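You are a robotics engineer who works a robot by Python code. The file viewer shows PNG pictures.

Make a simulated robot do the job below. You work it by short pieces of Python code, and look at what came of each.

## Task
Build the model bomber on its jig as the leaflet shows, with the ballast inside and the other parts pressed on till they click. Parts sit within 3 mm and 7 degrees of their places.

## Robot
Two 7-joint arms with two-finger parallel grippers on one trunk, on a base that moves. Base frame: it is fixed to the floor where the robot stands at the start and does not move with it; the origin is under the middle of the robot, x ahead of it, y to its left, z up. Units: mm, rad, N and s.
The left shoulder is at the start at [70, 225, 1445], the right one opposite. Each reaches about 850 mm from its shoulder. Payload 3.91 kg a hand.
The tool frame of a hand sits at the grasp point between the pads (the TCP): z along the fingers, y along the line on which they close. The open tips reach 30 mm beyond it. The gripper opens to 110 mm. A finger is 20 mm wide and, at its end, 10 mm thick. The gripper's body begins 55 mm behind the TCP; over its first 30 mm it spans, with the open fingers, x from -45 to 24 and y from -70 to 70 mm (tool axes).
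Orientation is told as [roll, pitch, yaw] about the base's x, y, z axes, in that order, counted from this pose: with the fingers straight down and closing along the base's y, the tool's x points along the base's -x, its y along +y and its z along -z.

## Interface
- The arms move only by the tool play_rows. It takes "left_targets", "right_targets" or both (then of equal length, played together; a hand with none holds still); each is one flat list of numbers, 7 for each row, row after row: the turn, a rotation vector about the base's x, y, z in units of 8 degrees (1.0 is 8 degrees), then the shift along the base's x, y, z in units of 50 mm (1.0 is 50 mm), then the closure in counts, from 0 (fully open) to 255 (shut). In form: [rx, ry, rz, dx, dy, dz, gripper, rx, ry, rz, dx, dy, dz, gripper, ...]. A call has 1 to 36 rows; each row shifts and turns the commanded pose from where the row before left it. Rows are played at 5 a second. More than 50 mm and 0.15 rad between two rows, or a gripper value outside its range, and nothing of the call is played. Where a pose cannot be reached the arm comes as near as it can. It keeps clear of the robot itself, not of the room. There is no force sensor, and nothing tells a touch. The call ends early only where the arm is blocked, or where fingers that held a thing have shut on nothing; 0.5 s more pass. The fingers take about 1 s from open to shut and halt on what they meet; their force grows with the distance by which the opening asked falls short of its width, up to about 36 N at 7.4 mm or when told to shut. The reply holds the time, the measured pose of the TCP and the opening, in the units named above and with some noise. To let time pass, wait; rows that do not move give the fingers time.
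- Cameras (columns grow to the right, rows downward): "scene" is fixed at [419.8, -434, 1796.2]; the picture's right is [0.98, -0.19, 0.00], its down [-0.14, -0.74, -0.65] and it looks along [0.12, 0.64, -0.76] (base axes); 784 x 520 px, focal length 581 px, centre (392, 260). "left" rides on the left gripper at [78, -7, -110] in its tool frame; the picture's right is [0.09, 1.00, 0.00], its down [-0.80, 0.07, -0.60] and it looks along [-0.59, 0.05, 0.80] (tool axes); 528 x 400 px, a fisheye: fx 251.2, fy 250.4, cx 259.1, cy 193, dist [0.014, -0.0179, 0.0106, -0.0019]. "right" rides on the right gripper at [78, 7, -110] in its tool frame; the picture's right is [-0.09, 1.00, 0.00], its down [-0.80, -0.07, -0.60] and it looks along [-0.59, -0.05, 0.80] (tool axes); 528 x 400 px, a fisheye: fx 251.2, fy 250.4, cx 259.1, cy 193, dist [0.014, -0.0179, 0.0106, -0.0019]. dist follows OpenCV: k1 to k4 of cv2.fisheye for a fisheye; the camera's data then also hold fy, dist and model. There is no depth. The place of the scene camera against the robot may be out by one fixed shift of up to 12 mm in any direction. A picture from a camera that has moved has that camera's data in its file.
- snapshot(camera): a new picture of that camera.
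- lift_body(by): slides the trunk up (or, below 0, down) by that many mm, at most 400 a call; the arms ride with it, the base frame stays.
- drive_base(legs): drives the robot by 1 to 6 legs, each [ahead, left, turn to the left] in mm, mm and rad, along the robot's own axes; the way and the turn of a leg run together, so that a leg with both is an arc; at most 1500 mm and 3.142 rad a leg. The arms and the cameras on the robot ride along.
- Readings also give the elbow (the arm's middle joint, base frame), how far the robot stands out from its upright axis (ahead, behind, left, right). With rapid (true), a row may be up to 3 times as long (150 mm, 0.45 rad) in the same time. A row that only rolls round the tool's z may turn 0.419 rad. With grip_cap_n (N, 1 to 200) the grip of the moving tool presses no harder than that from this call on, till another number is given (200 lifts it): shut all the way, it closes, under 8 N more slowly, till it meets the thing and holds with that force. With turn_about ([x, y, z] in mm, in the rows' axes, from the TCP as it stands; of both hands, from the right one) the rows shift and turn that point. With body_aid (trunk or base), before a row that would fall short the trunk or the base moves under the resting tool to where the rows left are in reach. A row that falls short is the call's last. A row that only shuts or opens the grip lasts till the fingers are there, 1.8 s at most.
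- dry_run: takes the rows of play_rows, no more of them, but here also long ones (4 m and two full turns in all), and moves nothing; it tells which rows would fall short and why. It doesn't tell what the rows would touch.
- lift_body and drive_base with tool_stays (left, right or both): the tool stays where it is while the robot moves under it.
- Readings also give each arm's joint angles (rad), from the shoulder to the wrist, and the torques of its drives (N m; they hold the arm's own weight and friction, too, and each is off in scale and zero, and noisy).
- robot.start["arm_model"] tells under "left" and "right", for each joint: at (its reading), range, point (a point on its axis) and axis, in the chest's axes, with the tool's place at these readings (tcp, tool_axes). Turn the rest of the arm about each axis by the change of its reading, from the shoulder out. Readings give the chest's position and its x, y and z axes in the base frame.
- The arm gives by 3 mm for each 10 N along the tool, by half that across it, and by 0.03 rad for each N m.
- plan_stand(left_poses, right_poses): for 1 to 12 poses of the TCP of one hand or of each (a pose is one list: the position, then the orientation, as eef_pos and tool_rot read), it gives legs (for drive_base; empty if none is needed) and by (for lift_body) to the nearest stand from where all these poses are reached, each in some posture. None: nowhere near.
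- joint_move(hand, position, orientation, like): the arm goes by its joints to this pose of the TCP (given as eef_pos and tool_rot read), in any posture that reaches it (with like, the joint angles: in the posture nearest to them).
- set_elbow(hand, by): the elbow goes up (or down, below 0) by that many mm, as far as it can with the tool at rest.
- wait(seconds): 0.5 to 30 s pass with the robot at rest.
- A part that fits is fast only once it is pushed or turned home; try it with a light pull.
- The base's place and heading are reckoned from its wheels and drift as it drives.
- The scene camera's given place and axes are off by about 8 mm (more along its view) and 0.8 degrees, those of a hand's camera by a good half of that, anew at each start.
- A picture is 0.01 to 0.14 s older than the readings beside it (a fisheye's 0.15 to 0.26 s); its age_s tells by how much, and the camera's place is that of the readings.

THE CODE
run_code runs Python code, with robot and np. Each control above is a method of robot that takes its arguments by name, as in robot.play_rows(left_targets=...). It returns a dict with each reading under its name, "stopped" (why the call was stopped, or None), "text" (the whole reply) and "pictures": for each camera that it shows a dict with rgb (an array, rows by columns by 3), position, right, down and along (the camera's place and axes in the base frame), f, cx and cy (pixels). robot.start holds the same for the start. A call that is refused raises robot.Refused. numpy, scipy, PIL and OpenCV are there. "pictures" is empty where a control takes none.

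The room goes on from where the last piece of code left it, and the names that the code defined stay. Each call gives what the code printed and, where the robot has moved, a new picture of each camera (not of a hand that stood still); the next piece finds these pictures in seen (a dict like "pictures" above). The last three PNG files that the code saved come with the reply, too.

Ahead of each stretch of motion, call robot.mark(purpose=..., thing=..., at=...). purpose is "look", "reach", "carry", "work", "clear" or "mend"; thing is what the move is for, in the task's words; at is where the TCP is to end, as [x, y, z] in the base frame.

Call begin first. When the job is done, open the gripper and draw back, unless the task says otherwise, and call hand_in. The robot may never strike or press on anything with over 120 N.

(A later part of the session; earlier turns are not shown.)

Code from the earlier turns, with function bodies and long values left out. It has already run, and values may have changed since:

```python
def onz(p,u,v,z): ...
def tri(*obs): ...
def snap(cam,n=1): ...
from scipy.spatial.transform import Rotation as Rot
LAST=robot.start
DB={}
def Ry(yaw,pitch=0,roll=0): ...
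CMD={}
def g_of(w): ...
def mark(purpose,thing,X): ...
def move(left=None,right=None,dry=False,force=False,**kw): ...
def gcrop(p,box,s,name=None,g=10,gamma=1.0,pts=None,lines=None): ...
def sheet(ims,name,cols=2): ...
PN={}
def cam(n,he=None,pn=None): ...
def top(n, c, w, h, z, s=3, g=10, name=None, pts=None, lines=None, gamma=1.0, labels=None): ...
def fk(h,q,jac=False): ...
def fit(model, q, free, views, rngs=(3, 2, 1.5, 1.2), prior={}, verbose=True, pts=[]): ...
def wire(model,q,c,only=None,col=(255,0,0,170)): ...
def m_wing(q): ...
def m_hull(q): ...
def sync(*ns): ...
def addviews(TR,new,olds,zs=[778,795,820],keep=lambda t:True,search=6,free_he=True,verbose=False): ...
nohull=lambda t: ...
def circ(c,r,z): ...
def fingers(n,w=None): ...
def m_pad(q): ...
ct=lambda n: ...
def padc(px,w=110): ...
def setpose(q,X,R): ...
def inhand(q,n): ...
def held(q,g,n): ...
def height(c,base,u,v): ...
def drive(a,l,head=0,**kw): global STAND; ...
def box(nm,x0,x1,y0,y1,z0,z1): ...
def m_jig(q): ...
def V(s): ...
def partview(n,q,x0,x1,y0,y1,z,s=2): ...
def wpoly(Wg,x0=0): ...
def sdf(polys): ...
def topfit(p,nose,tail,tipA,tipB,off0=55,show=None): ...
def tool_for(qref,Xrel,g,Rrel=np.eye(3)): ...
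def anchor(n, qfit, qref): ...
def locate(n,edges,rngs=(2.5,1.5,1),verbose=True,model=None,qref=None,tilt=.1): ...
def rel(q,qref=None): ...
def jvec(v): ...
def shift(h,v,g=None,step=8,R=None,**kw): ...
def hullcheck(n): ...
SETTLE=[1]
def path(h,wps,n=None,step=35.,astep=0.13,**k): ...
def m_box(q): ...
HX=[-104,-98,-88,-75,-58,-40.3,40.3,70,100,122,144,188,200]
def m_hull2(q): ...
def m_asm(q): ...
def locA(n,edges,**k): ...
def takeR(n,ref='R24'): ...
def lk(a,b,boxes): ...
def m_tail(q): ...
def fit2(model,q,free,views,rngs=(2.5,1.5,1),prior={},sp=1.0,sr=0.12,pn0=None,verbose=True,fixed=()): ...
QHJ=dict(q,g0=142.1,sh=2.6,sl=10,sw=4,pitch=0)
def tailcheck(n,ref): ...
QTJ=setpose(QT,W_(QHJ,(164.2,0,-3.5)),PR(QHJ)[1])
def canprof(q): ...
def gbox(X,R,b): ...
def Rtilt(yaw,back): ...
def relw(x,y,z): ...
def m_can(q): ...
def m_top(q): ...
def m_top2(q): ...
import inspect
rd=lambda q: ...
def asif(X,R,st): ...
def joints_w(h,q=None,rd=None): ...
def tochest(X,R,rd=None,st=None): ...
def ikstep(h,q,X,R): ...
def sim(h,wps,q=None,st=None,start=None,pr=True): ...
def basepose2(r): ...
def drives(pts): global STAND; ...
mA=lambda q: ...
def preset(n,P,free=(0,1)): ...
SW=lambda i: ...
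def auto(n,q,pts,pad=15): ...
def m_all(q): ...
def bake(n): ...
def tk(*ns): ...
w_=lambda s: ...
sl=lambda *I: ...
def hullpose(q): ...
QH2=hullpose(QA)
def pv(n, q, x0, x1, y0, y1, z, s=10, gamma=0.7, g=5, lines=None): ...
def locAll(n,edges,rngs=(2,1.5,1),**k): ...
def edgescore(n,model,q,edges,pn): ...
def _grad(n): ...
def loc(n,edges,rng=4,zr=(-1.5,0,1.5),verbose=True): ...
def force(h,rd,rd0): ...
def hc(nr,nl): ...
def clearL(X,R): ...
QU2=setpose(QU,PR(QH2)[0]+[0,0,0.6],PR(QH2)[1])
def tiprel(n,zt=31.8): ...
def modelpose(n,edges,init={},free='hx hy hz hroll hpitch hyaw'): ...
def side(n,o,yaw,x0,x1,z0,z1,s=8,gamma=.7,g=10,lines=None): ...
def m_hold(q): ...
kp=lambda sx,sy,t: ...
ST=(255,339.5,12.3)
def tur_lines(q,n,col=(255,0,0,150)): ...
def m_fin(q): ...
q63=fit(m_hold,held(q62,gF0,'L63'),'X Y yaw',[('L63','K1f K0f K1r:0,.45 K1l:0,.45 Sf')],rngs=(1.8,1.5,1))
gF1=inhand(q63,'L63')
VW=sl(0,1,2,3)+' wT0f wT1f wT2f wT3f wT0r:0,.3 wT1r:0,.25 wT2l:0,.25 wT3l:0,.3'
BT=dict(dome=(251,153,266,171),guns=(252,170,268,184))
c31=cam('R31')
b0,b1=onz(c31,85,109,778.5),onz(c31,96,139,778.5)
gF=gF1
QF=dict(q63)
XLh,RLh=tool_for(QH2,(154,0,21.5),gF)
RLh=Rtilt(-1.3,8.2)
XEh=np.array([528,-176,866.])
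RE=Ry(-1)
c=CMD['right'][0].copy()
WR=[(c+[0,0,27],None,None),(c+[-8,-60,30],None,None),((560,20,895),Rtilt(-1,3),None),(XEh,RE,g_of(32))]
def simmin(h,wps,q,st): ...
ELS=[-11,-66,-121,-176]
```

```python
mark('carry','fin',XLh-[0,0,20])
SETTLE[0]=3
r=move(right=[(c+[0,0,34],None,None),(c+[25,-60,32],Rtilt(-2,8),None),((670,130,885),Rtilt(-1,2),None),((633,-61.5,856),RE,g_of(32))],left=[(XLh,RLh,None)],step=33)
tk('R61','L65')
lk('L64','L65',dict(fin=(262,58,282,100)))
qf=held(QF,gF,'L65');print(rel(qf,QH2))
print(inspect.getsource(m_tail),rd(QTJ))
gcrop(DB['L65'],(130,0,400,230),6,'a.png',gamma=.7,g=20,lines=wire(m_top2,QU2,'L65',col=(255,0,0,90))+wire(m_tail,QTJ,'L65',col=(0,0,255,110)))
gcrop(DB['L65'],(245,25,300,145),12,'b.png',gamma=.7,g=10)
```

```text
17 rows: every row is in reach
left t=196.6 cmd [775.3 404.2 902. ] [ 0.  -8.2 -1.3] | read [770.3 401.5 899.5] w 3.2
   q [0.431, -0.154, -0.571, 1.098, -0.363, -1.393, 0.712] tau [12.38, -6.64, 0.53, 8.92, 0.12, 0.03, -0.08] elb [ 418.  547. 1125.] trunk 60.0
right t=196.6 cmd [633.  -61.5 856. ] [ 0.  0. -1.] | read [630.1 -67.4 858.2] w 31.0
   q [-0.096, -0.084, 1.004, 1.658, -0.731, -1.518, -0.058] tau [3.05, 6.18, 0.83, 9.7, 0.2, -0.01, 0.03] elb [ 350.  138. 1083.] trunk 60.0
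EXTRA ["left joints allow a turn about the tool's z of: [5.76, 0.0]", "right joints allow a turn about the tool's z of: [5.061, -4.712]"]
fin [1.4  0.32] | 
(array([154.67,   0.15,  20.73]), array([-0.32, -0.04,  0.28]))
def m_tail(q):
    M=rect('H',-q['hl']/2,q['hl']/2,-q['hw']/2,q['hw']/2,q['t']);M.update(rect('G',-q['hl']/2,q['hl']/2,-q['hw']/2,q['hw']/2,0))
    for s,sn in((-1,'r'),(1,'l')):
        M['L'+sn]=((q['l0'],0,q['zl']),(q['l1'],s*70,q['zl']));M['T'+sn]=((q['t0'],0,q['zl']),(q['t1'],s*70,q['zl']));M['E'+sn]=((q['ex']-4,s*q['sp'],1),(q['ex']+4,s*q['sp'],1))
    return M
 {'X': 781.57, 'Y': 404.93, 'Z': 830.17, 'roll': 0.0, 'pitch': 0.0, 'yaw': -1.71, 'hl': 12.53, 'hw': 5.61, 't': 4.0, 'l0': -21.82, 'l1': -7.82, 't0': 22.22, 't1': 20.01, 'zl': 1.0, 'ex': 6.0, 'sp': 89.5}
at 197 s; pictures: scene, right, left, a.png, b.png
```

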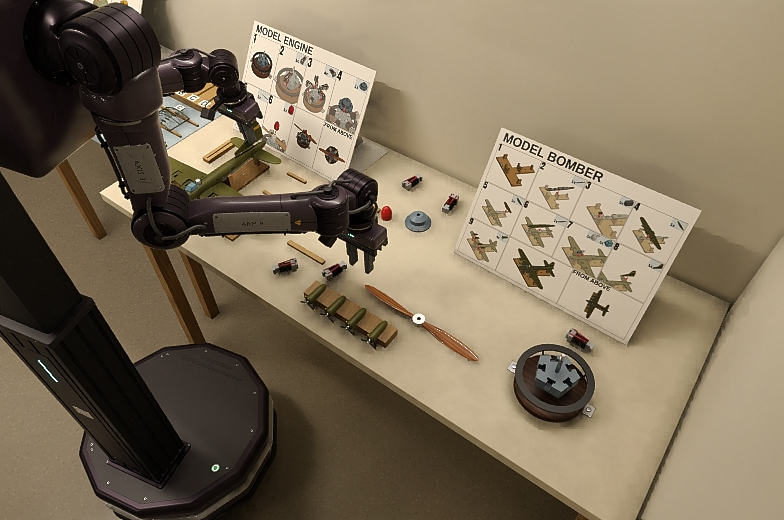

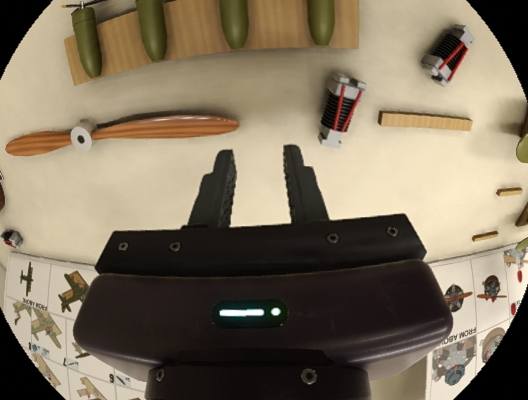

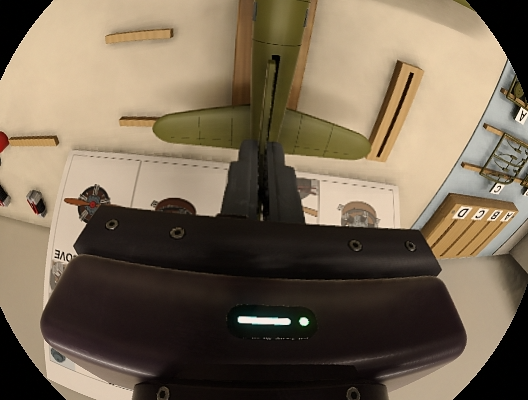

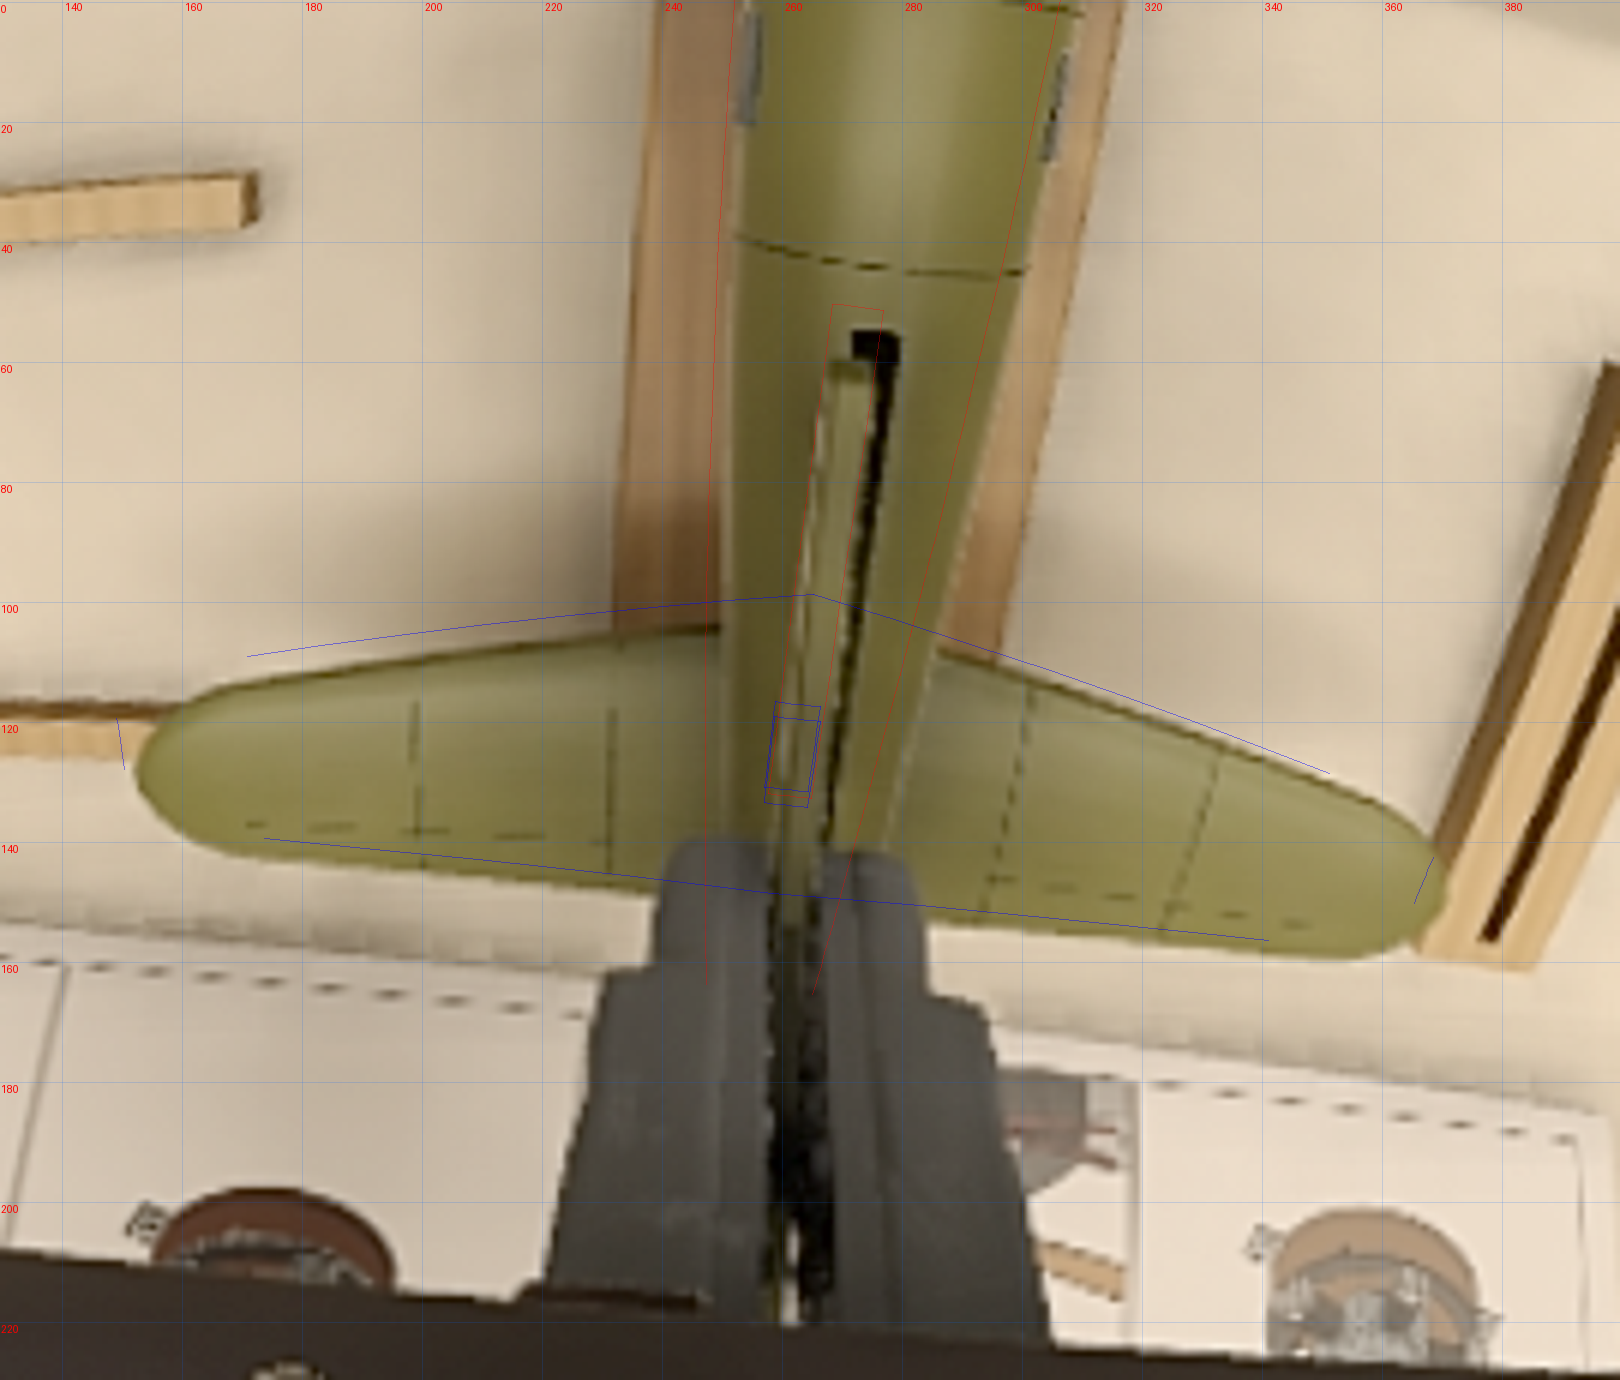

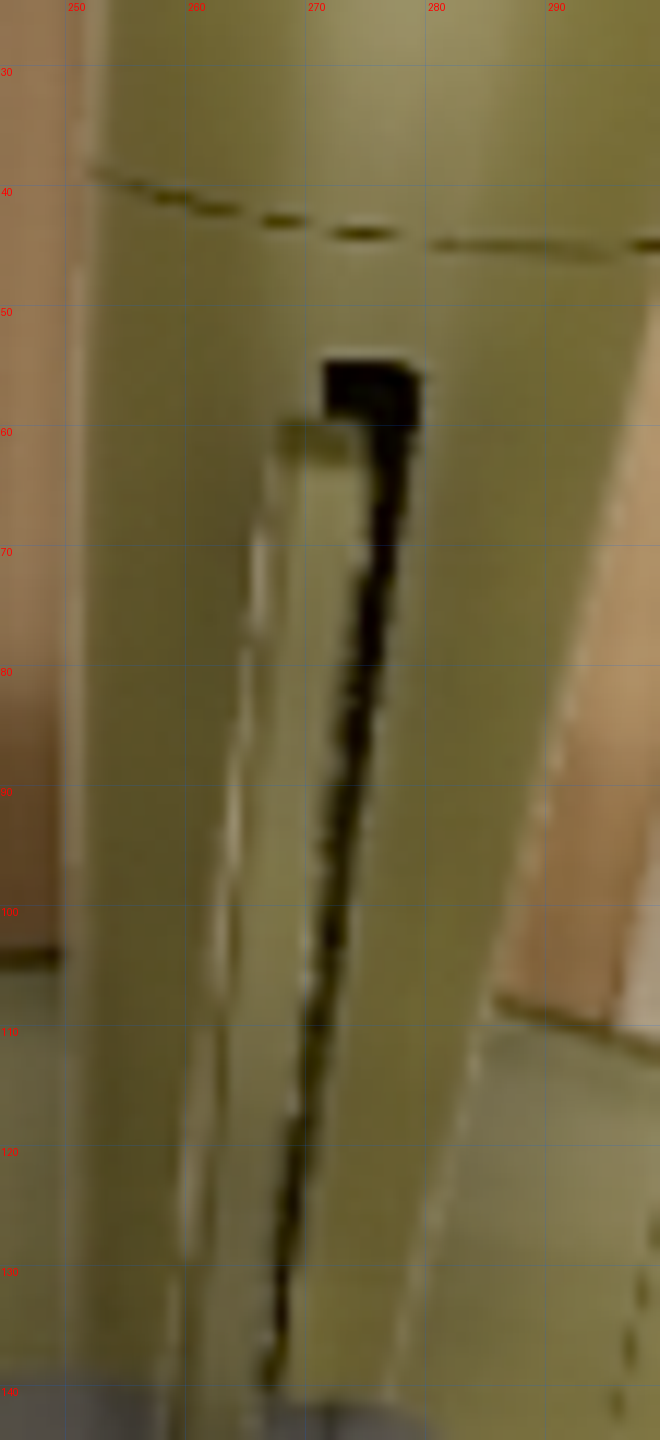

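```python
def m_rear(q):
    M={}
    for s,sn in((-1,'r'),(1,'l')):
        M['L'+sn]=((q['l0'],s*15,-2.5),(q['l1'],s*68,-2.5));M['T'+sn]=((q['t0'],s*15,-2.5),(q['t1'],s*68,-2.5));M['E'+sn]=((169.5-3,s*q['sp'],-2.5),(169.5+3,s*q['sp'],-2.5))
        for i in(7,8,9): M['O%d%s'%(i,sn)]=((HX[i],s*(QHJ['o%d'%i]+q['do']),1),(HX[i+1],s*(QHJ['o%d'%(i+1)]+q['do']),1))
        xs=[q['f0'],q['f0']+49,q['f0']+q['fl']];zs=[q['z0'],q['z1'],q['z2']]
        for i in(0,1): M['S%d%s'%(i,sn)]=((xs[i],s*q['fw']/2,zs[i]),(xs[i+1],s*q['fw']/2,zs[i+1]))
    M['Sf']=((q['f0'],-q['fw']/2,q['z0']),(q['f0'],q['fw']/2,q['z0']));M['Sb']=((q['f0']+q['fl'],-q['fw']/2,q['z2']),(q['f0']+q['fl'],q['fw']/2,q['z2']));return M
QR={k:QH2[k] for k in 'X Y Z roll pitch yaw'.split()};QR.update(l0=145.4,l1=156,t0=186,t1=184.3,sp=89.5,do=-.5,f0=105,fl=97.5,z0=14.5,z1=11.5,z2=7.5,fw=4.5)
PN['L65']=np.r_[-2,-2.3,0,0,0,0.];PN['L60']=np.r_[-1.5,-1.5,0,0,0,0.];PN['L64']=np.r_[-1.5,-1.5,0,0,0,0.]
E65='Lr Ll Tr:.15,1 Tl:.15,1 Er El O7r:.3,1 O7l:.3,1 O8r O8l O9r O9l Sf S0l S1l:0,.25'
ES='Lr:.25,1 Ll Tr:.2,1 Tl Er El O7l O8l O9l Sf S0l S0r S1l S1r:0,.8'
def coarse(n,model,q,edges,rng=4):
    M=model(q);mm=lambda q:M;base=np.r_[0,0,0,PN[n][3:]]
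    best=max((edgescore(n,mm,q,edges,base+[x,y,z,0,0,0]),x,y,z) for x in np.arange(-rng,rng+.1,.7) for y in np.arange(-rng,rng+.1,.7) for z in(-1.5,0));PN[n]=base+np.r_[best[1:],0,0,0]
for n,e in(('L65',E65),('L60',ES),('L64',ES)): coarse(n,m_rear,QR,e)
QR=fit2(m_rear,QR,'l1 t0 t1 sp do f0 z0 z1 z2 fw',[('L65',E65),('L60',ES),('L64',ES)],rngs=(2,1.5,1,1),sp=1.5,sr=.25)
qf=held(QF,gF,'L65');print(rel(qf,QH2))
gcrop(DB['L65'],(140,20,380,170),6.5,'a.png',gamma=.7,g=20,lines=wire(m_rear,QR,'L65',col=(255,0,0,110))+wire(m_fin,qf,'L65',col=(0,255,255,90)))
gcrop(DB['L64'],(40,20,240,175),7,'b.png',gamma=.7,g=20,lines=wire(m_rear,QR,'L64',col=(255,0,0,110)))
```

```text
l1=156.05(0.25) t0=186.50(0.32) t1=184.88(0.30) sp=89.80(0.40) do=-0.54(0.08) f0=103.10(0.24) z0=16.61(0.24) z1=12.80(0.20) z2=9.35(0.39) fw=4.54(0.11)
  rms 0.22 off: []
   L65 [-1.58 -2.81 -1.17] [ 0.04  0.14 -0.58]   L60 [-1.76 -2.39  0.07] [ 0.49  0.17 -0.15]   L64 [-1.81 -0.44  1.04] [ 0.41  0.19 -0.04]
(array([153.06,  -2.64,  19.58]), array([-0.28,  0.1 , -0.31]))
at 197 s; pictures: a.png, b.png
```

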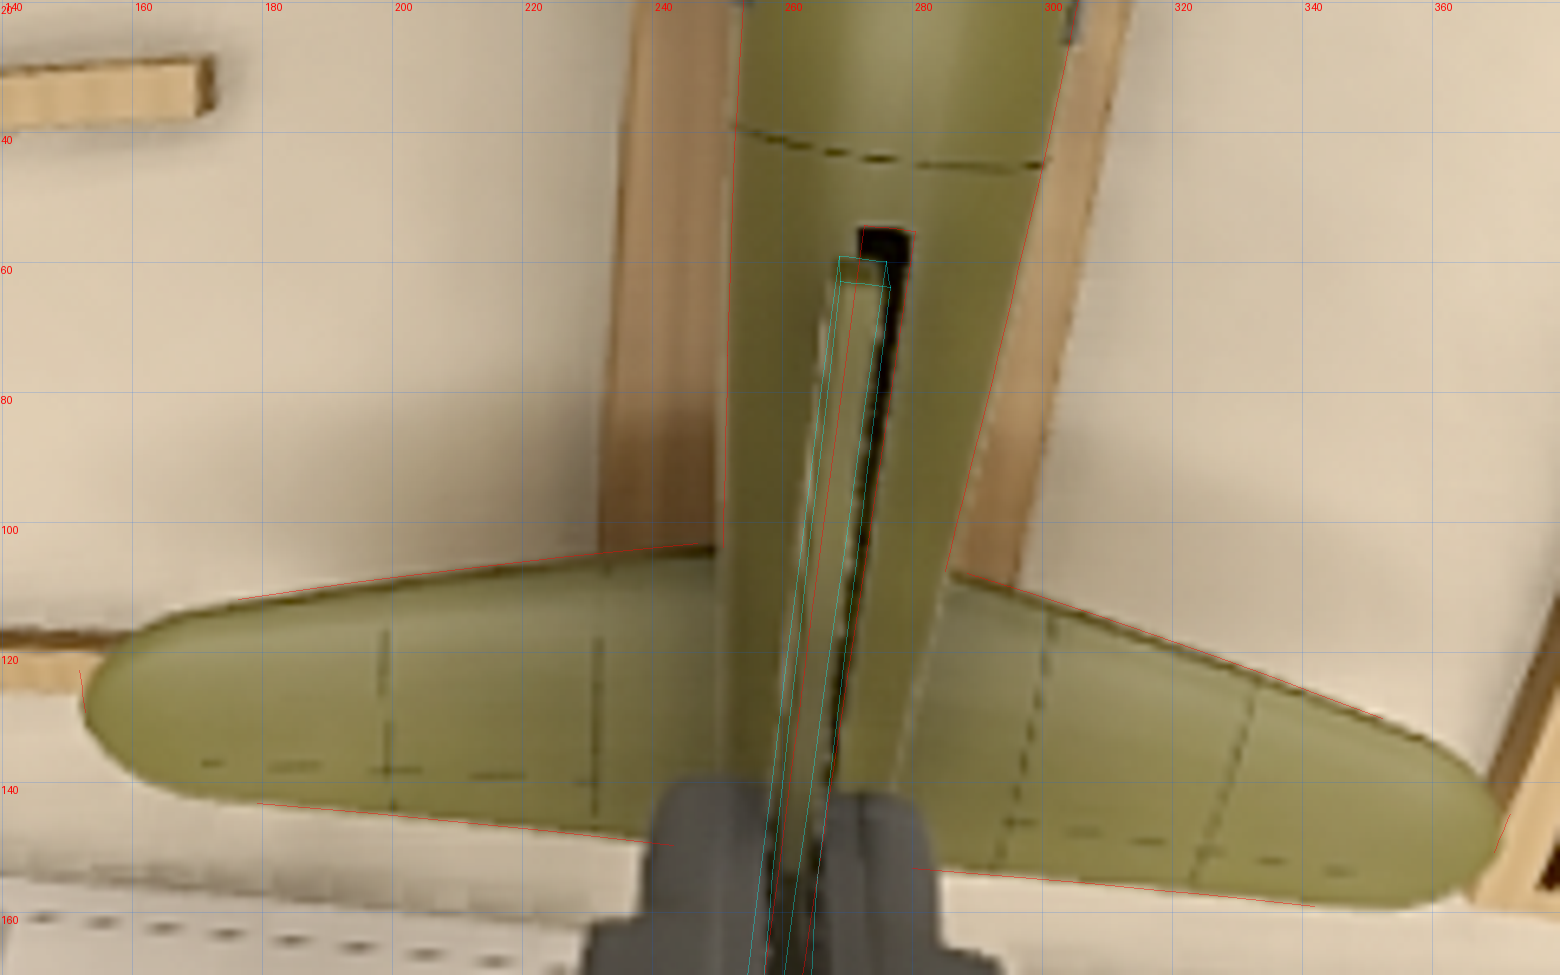

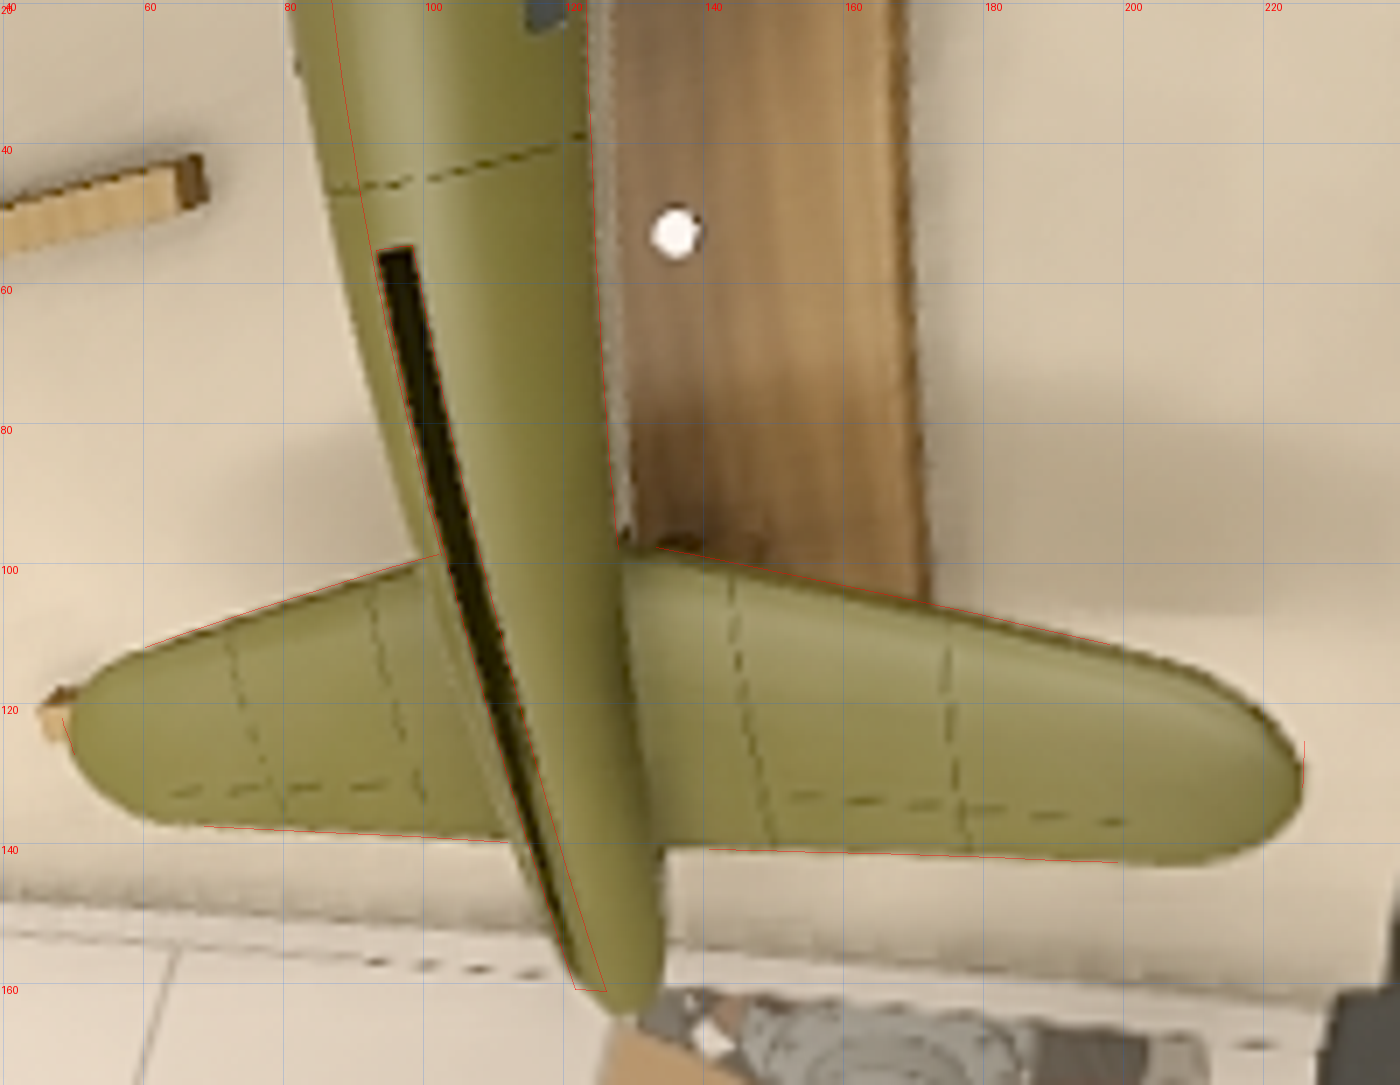

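```python
for n in('L64','L65'): DB[n+'h']=dict(DB[n]);DB[n+'h']['tool']=(np.zeros(3),Rtilt(0,8.1))
qh=held(QF,gF,'L65h');qh['roll']=0
qh=fit(m_fin,qh,'X Y yaw t',[('L64h','Br:0,.45 P0l:.3,.8'),('L65h','P0l:0,.85 Bf:.5,1 N')],rngs=(1.5,1.2,1),prior=dict(yaw=.2,t=.2));gF=inhand(qh,'L65h')
a=gcrop(DB['L64'],(250,50,290,150),13,gamma=.7,lines=wire(m_fin,qh,'L64h',col=(255,0,0,90)));b=gcrop(DB['L65'],(250,50,290,150),13,gamma=.6,lines=wire(m_fin,qh,'L65h',col=(255,0,0,90)));sheet([a,b],'b.png')
p,e=rel(held(QF,gF,'L65'),QH2);print(p,e)
XFC=QR['f0']+0.3+48.5
sync('L65');Xh,Rh=tool_for(QH2,(XFC,0.3,15.3),gF);print(Xh-CMD['left'][0])
SETTLE[0]=2
r=move(left=[(Xh,Rh,None)],step=4)
tk('L66')
MR=m_rear(QR)
def locR(n,edges='Lr Ll Tr:.2,1 Tl:.2,1 Er El O7r:.3,1 O7l:.3,1 O8r O8l O9r O9l',rng=4,verbose=False):
    PN[n]=np.r_[0,0,0,PN['L65'][3:]];coarse(n,lambda q:MR,QR,edges,rng);fit2(lambda q:MR,QR,'f0',[(n,edges)],rngs=(1.5,1.2,1),sp=1.5,sr=.13,pn0=PN['L65'].copy(),verbose=verbose)
locR('L66',verbose=True);qf=held(QF,gF,'L66');print(XFC,rel(qf,QH2))
a=gcrop(DB['L66'],(245,45,295,150),12,gamma=.6,lines=wire(m_rear,QR,'L66',col=(255,0,0,110))+wire(m_fin,qf,'L66',col=(0,255,255,90)));b=gcrop(DB['L66'],(245,45,295,150),12,gamma=.6);sheet([a,b],'a.png')
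```

```text
X=-3.96(0.08) Y=0.32(0.12) yaw=0.13(0.23) t=3.62(0.11)
  rms 0.39 off: []
in hand: origin [10.5   0.32 45.64] rpy [0.02 8.1  0.14]
[153.11  -2.77  19.58] [-0.49  0.1   0.01]
sync left [-0.93 -2.4  -1.94] [-0.13  0.34 -0.52]
[-1.223  2.729 -4.255]
3 rows: every row is in reach
left t=197.6 cmd [773.1 404.5 895.8] [ 0.35 -7.96 -1.88] | read [769.  401.5 896.7] w 3.2
   q [0.424, -0.143, -0.586, 1.103, -0.356, -1.382, 0.717] tau [12.23, -6.86, 0.86, 8.71, 0.11, 0.03, -0.14] elb [ 417.  549. 1122.] trunk 60.0
EXTRA ["left joints allow a turn about the tool's z of: [5.76, 0.0]"]
f0=103.10(10.00)
  rms 0.24 off: []
   L66 [0.53 1.22 0.85] [ 0.1   0.11 -0.55]
151.89650472022413 (array([151.1 ,  -0.86,  15.25]), array([-0.17, -0.19, -0.  ]))
at 198 s; pictures: scene, left, b.png, a.png
```

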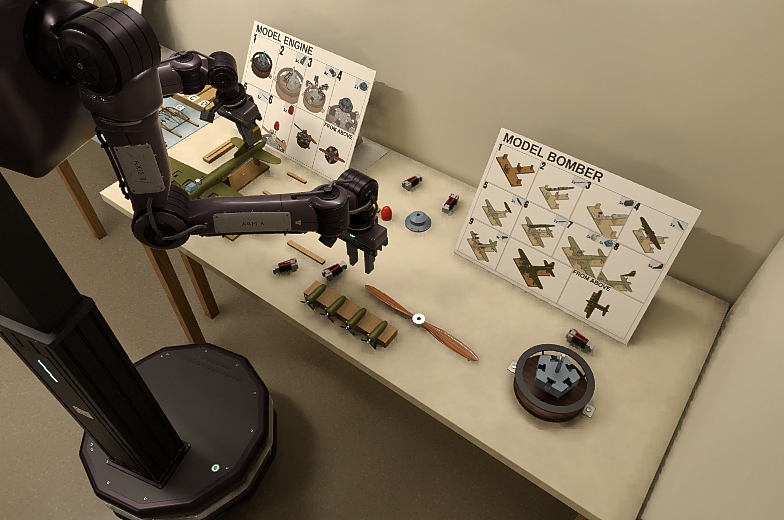

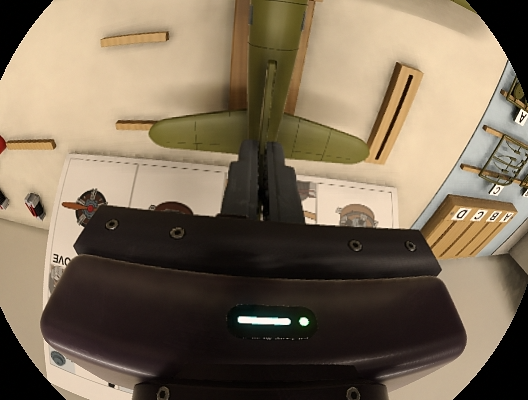

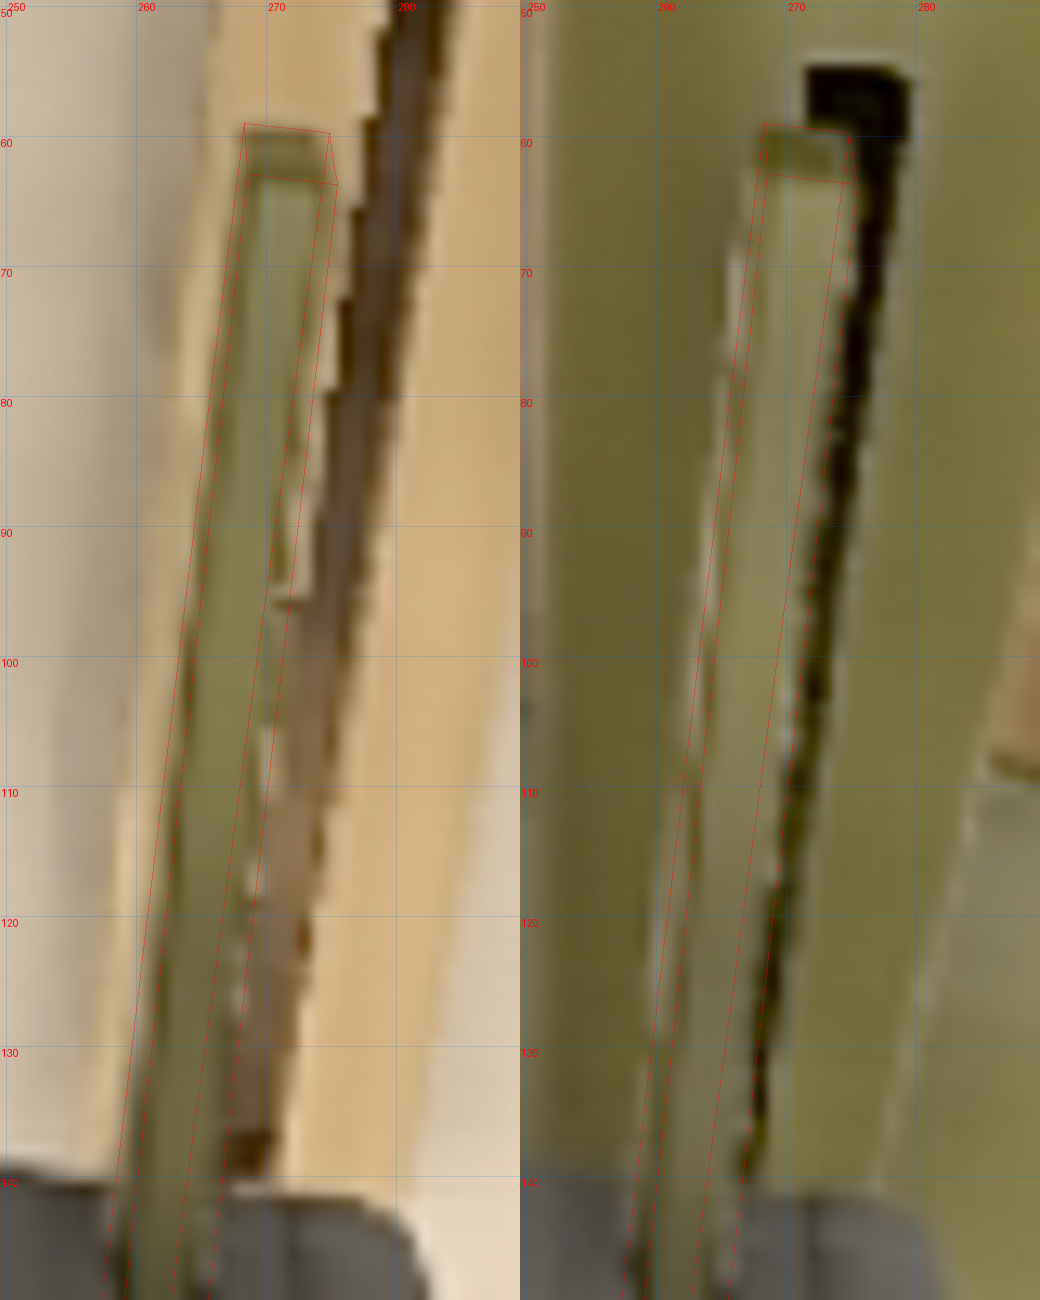

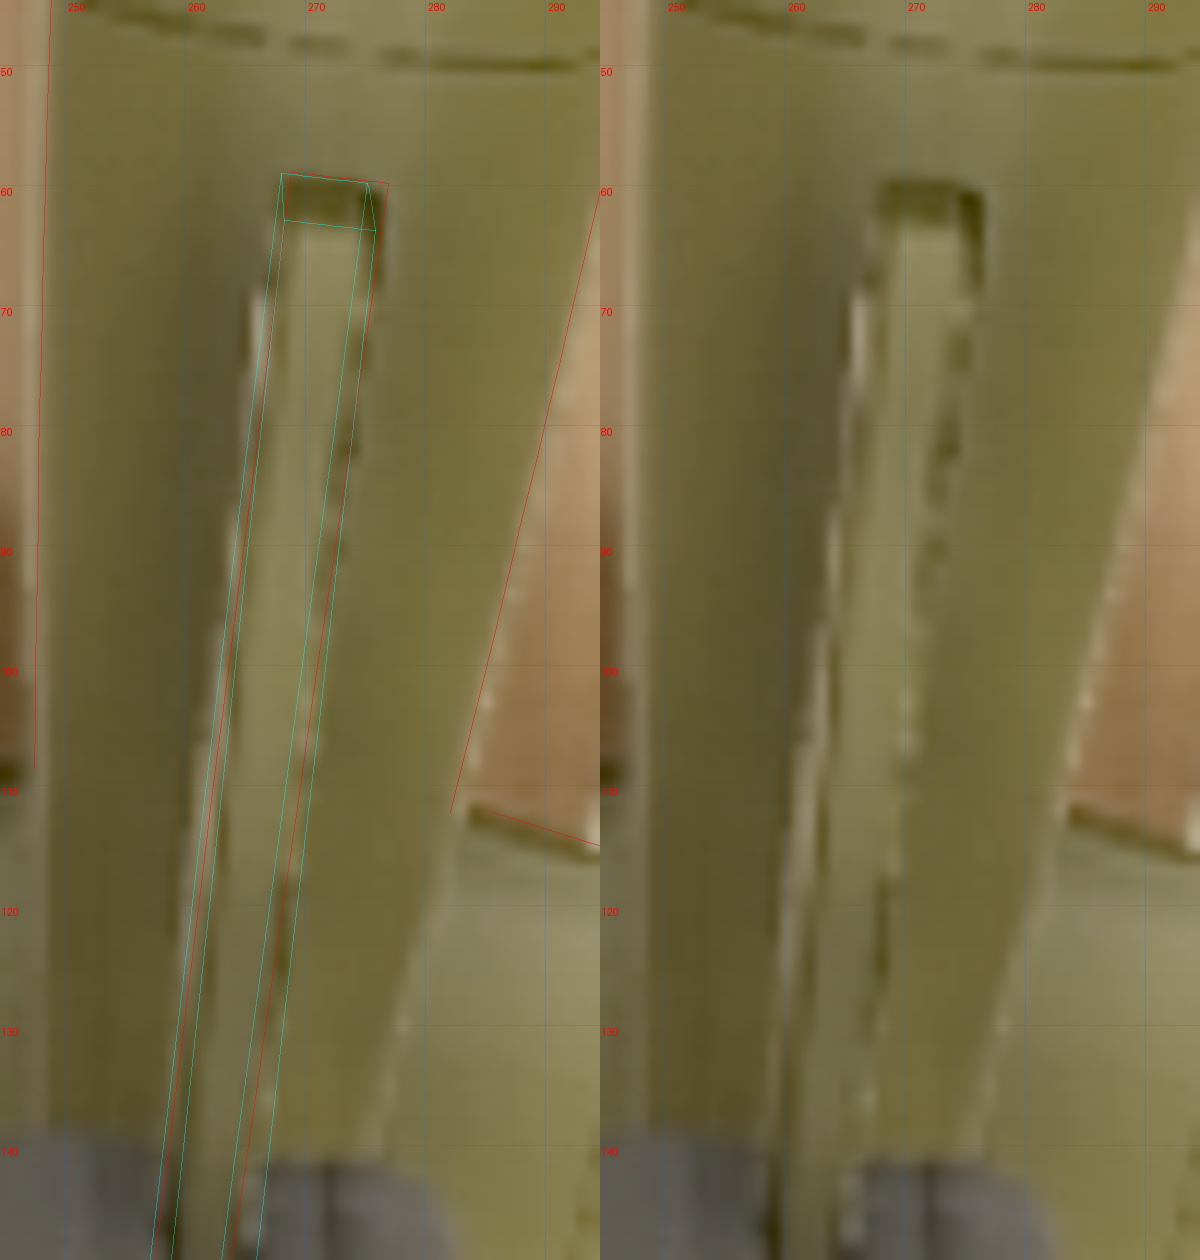

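```python
c=CMD['left'][0].copy()
r=move(left=[(c+jvec((1.3,0.9,-0.7)),None,None),(c+jvec((1.3,0.9,-5.5)),None,None)],step=1.8)
print('F',force('left',r,DB['L66']['read']))
tk('L67');locR('L67');qf=held(QF,gF,'L67');print(XFC,rel(qf,QH2))
a=gcrop(DB['L67'],(245,45,295,150),12,gamma=.6,lines=wire(m_rear,QR,'L67',col=(255,0,0,110))+wire(m_fin,qf,'L67',col=(0,255,255,90)));b=gcrop(DB['L67'],(245,45,295,150),12,gamma=.6);sheet([a,b],'a.png')
```

```text
5 rows: every row is in reach
left t=199.1 cmd [774.4 405.4 890.3] [ 0.35 -7.96 -1.88] | read [772.1 403.7 891. ] w 3.2
   q [0.433, -0.141, -0.59, 1.079, -0.351, -1.363, 0.714] tau [11.96, -6.32, 0.68, 9.2, 0.05, -0.01, -0.11] elb [ 415.  552. 1123.] trunk 60.0
EXTRA ["left joints allow a turn about the tool's z of: [5.76, 0.0]"]
F [-2.   1.   1.6]
151.89650472022413 (array([152.75,   0.39,   9.53]), array([-0.  , -0.27,  0.06]))
at 199 s; pictures: scene, left, a.png
```

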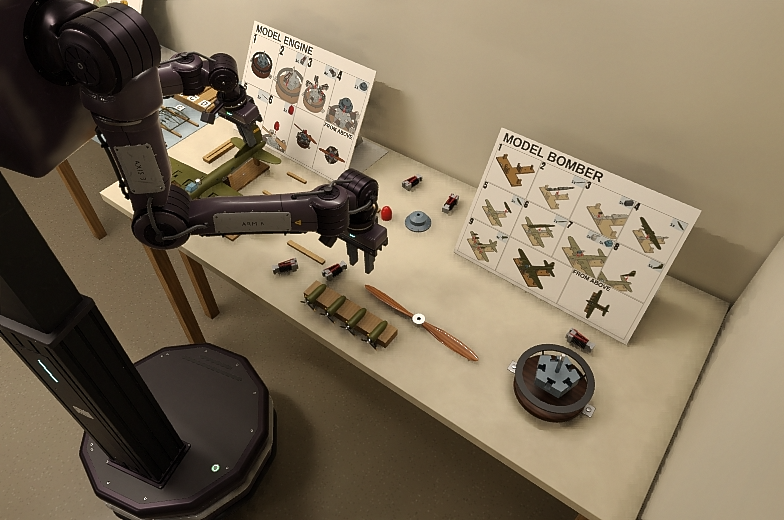

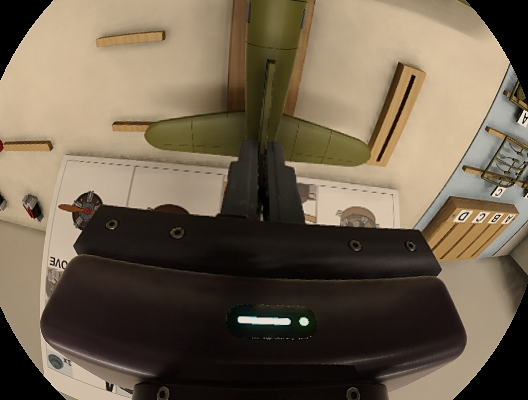

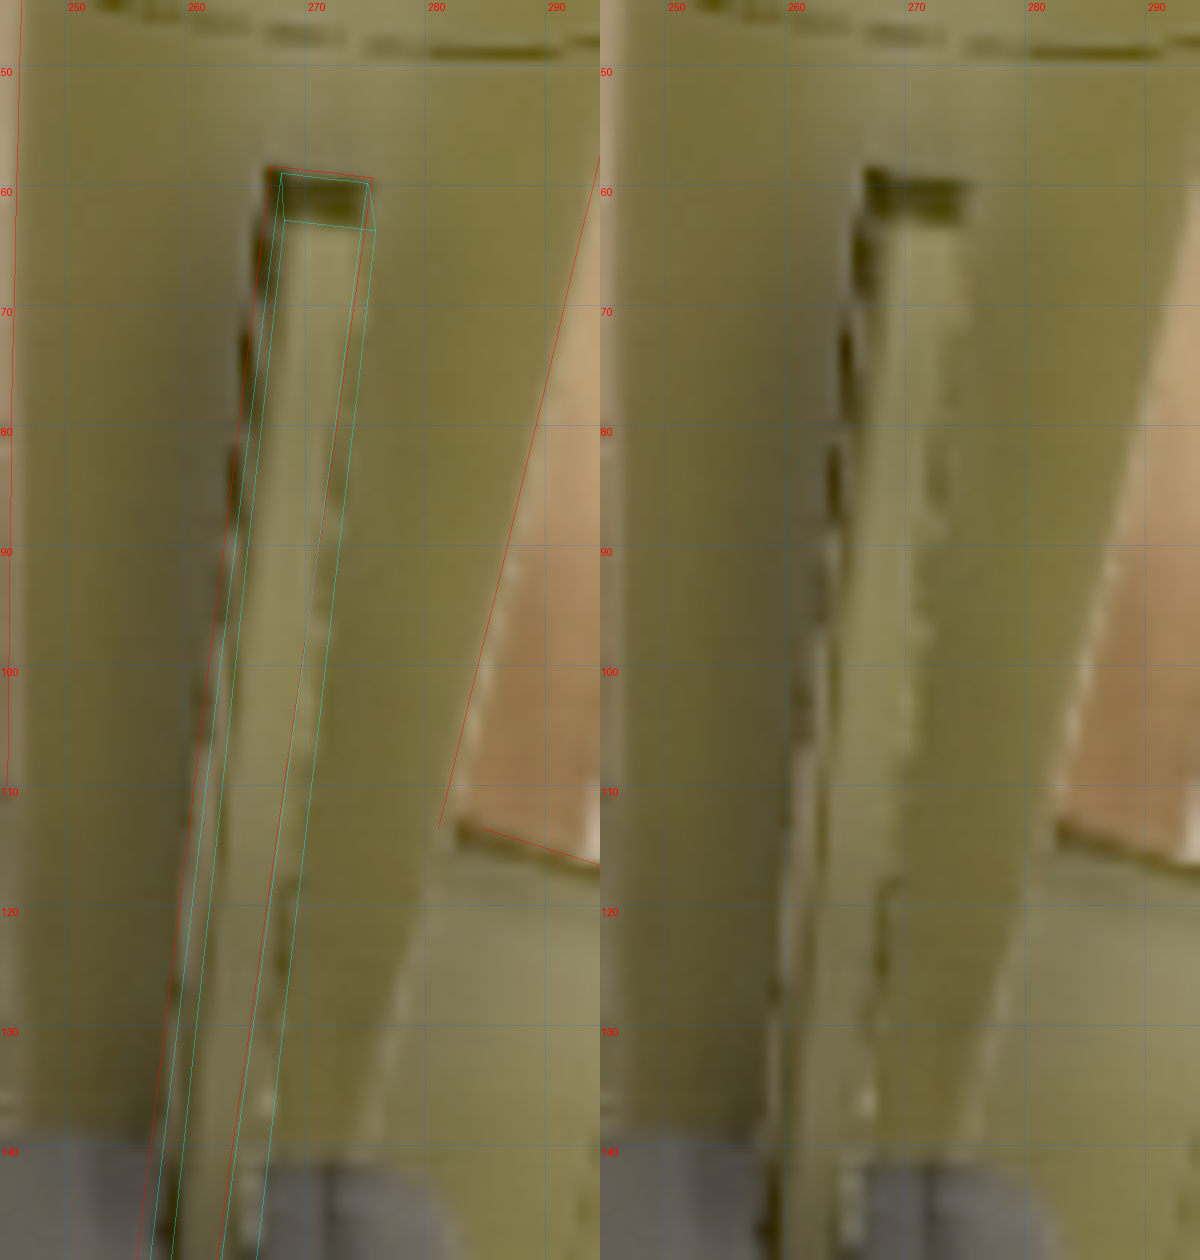

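```python
c=CMD['left'][0].copy()
r=move(left=[(c+jvec((-1.2,-0.4,-1.5)),None,None),(c+jvec((-1.3,-0.4,-8)),None,None)],step=2.2)
print('F',force('left',r,DB['L67']['read']))
tk('L68');locR('L68');qf=held(QF,gF,'L68');print(XFC,rel(qf,QH2))
a=gcrop(DB['L68'],(245,45,295,150),12,gamma=.6,lines=wire(m_rear,QR,'L68',col=(255,0,0,110))+wire(m_fin,qf,'L68',col=(0,255,255,90)));b=gcrop(DB['L68'],(245,45,295,150),12,gamma=.6);sheet([a,b],'a.png')
SCd=snap('scene',8);gcrop(SCd,(215,110,290,175),16,'c.png',gamma=.7)
```

```text
5 rows: every row is in reach
left t=200.6 cmd [773.1 405.  882.3] [ 0.35 -7.96 -1.88] | read [770.1 402.4 883.1] w 3.2
   q [0.433, -0.14, -0.599, 1.063, -0.344, -1.342, 0.714] tau [10.28, -6.35, 0.52, 6.88, -0.18, -0.46, -0.16] elb [ 417.  554. 1120.] trunk 60.0
EXTRA ["left joints allow a turn about the tool's z of: [5.76, -0.175]"]
F [ 0.6 -1.3 -5. ]
151.89650472022413 (array([152.26,   0.23,   4.42]), array([-0.03, -0.37,  0.06]))
at 201 s; pictures: scene, left, a.png, c.png
```

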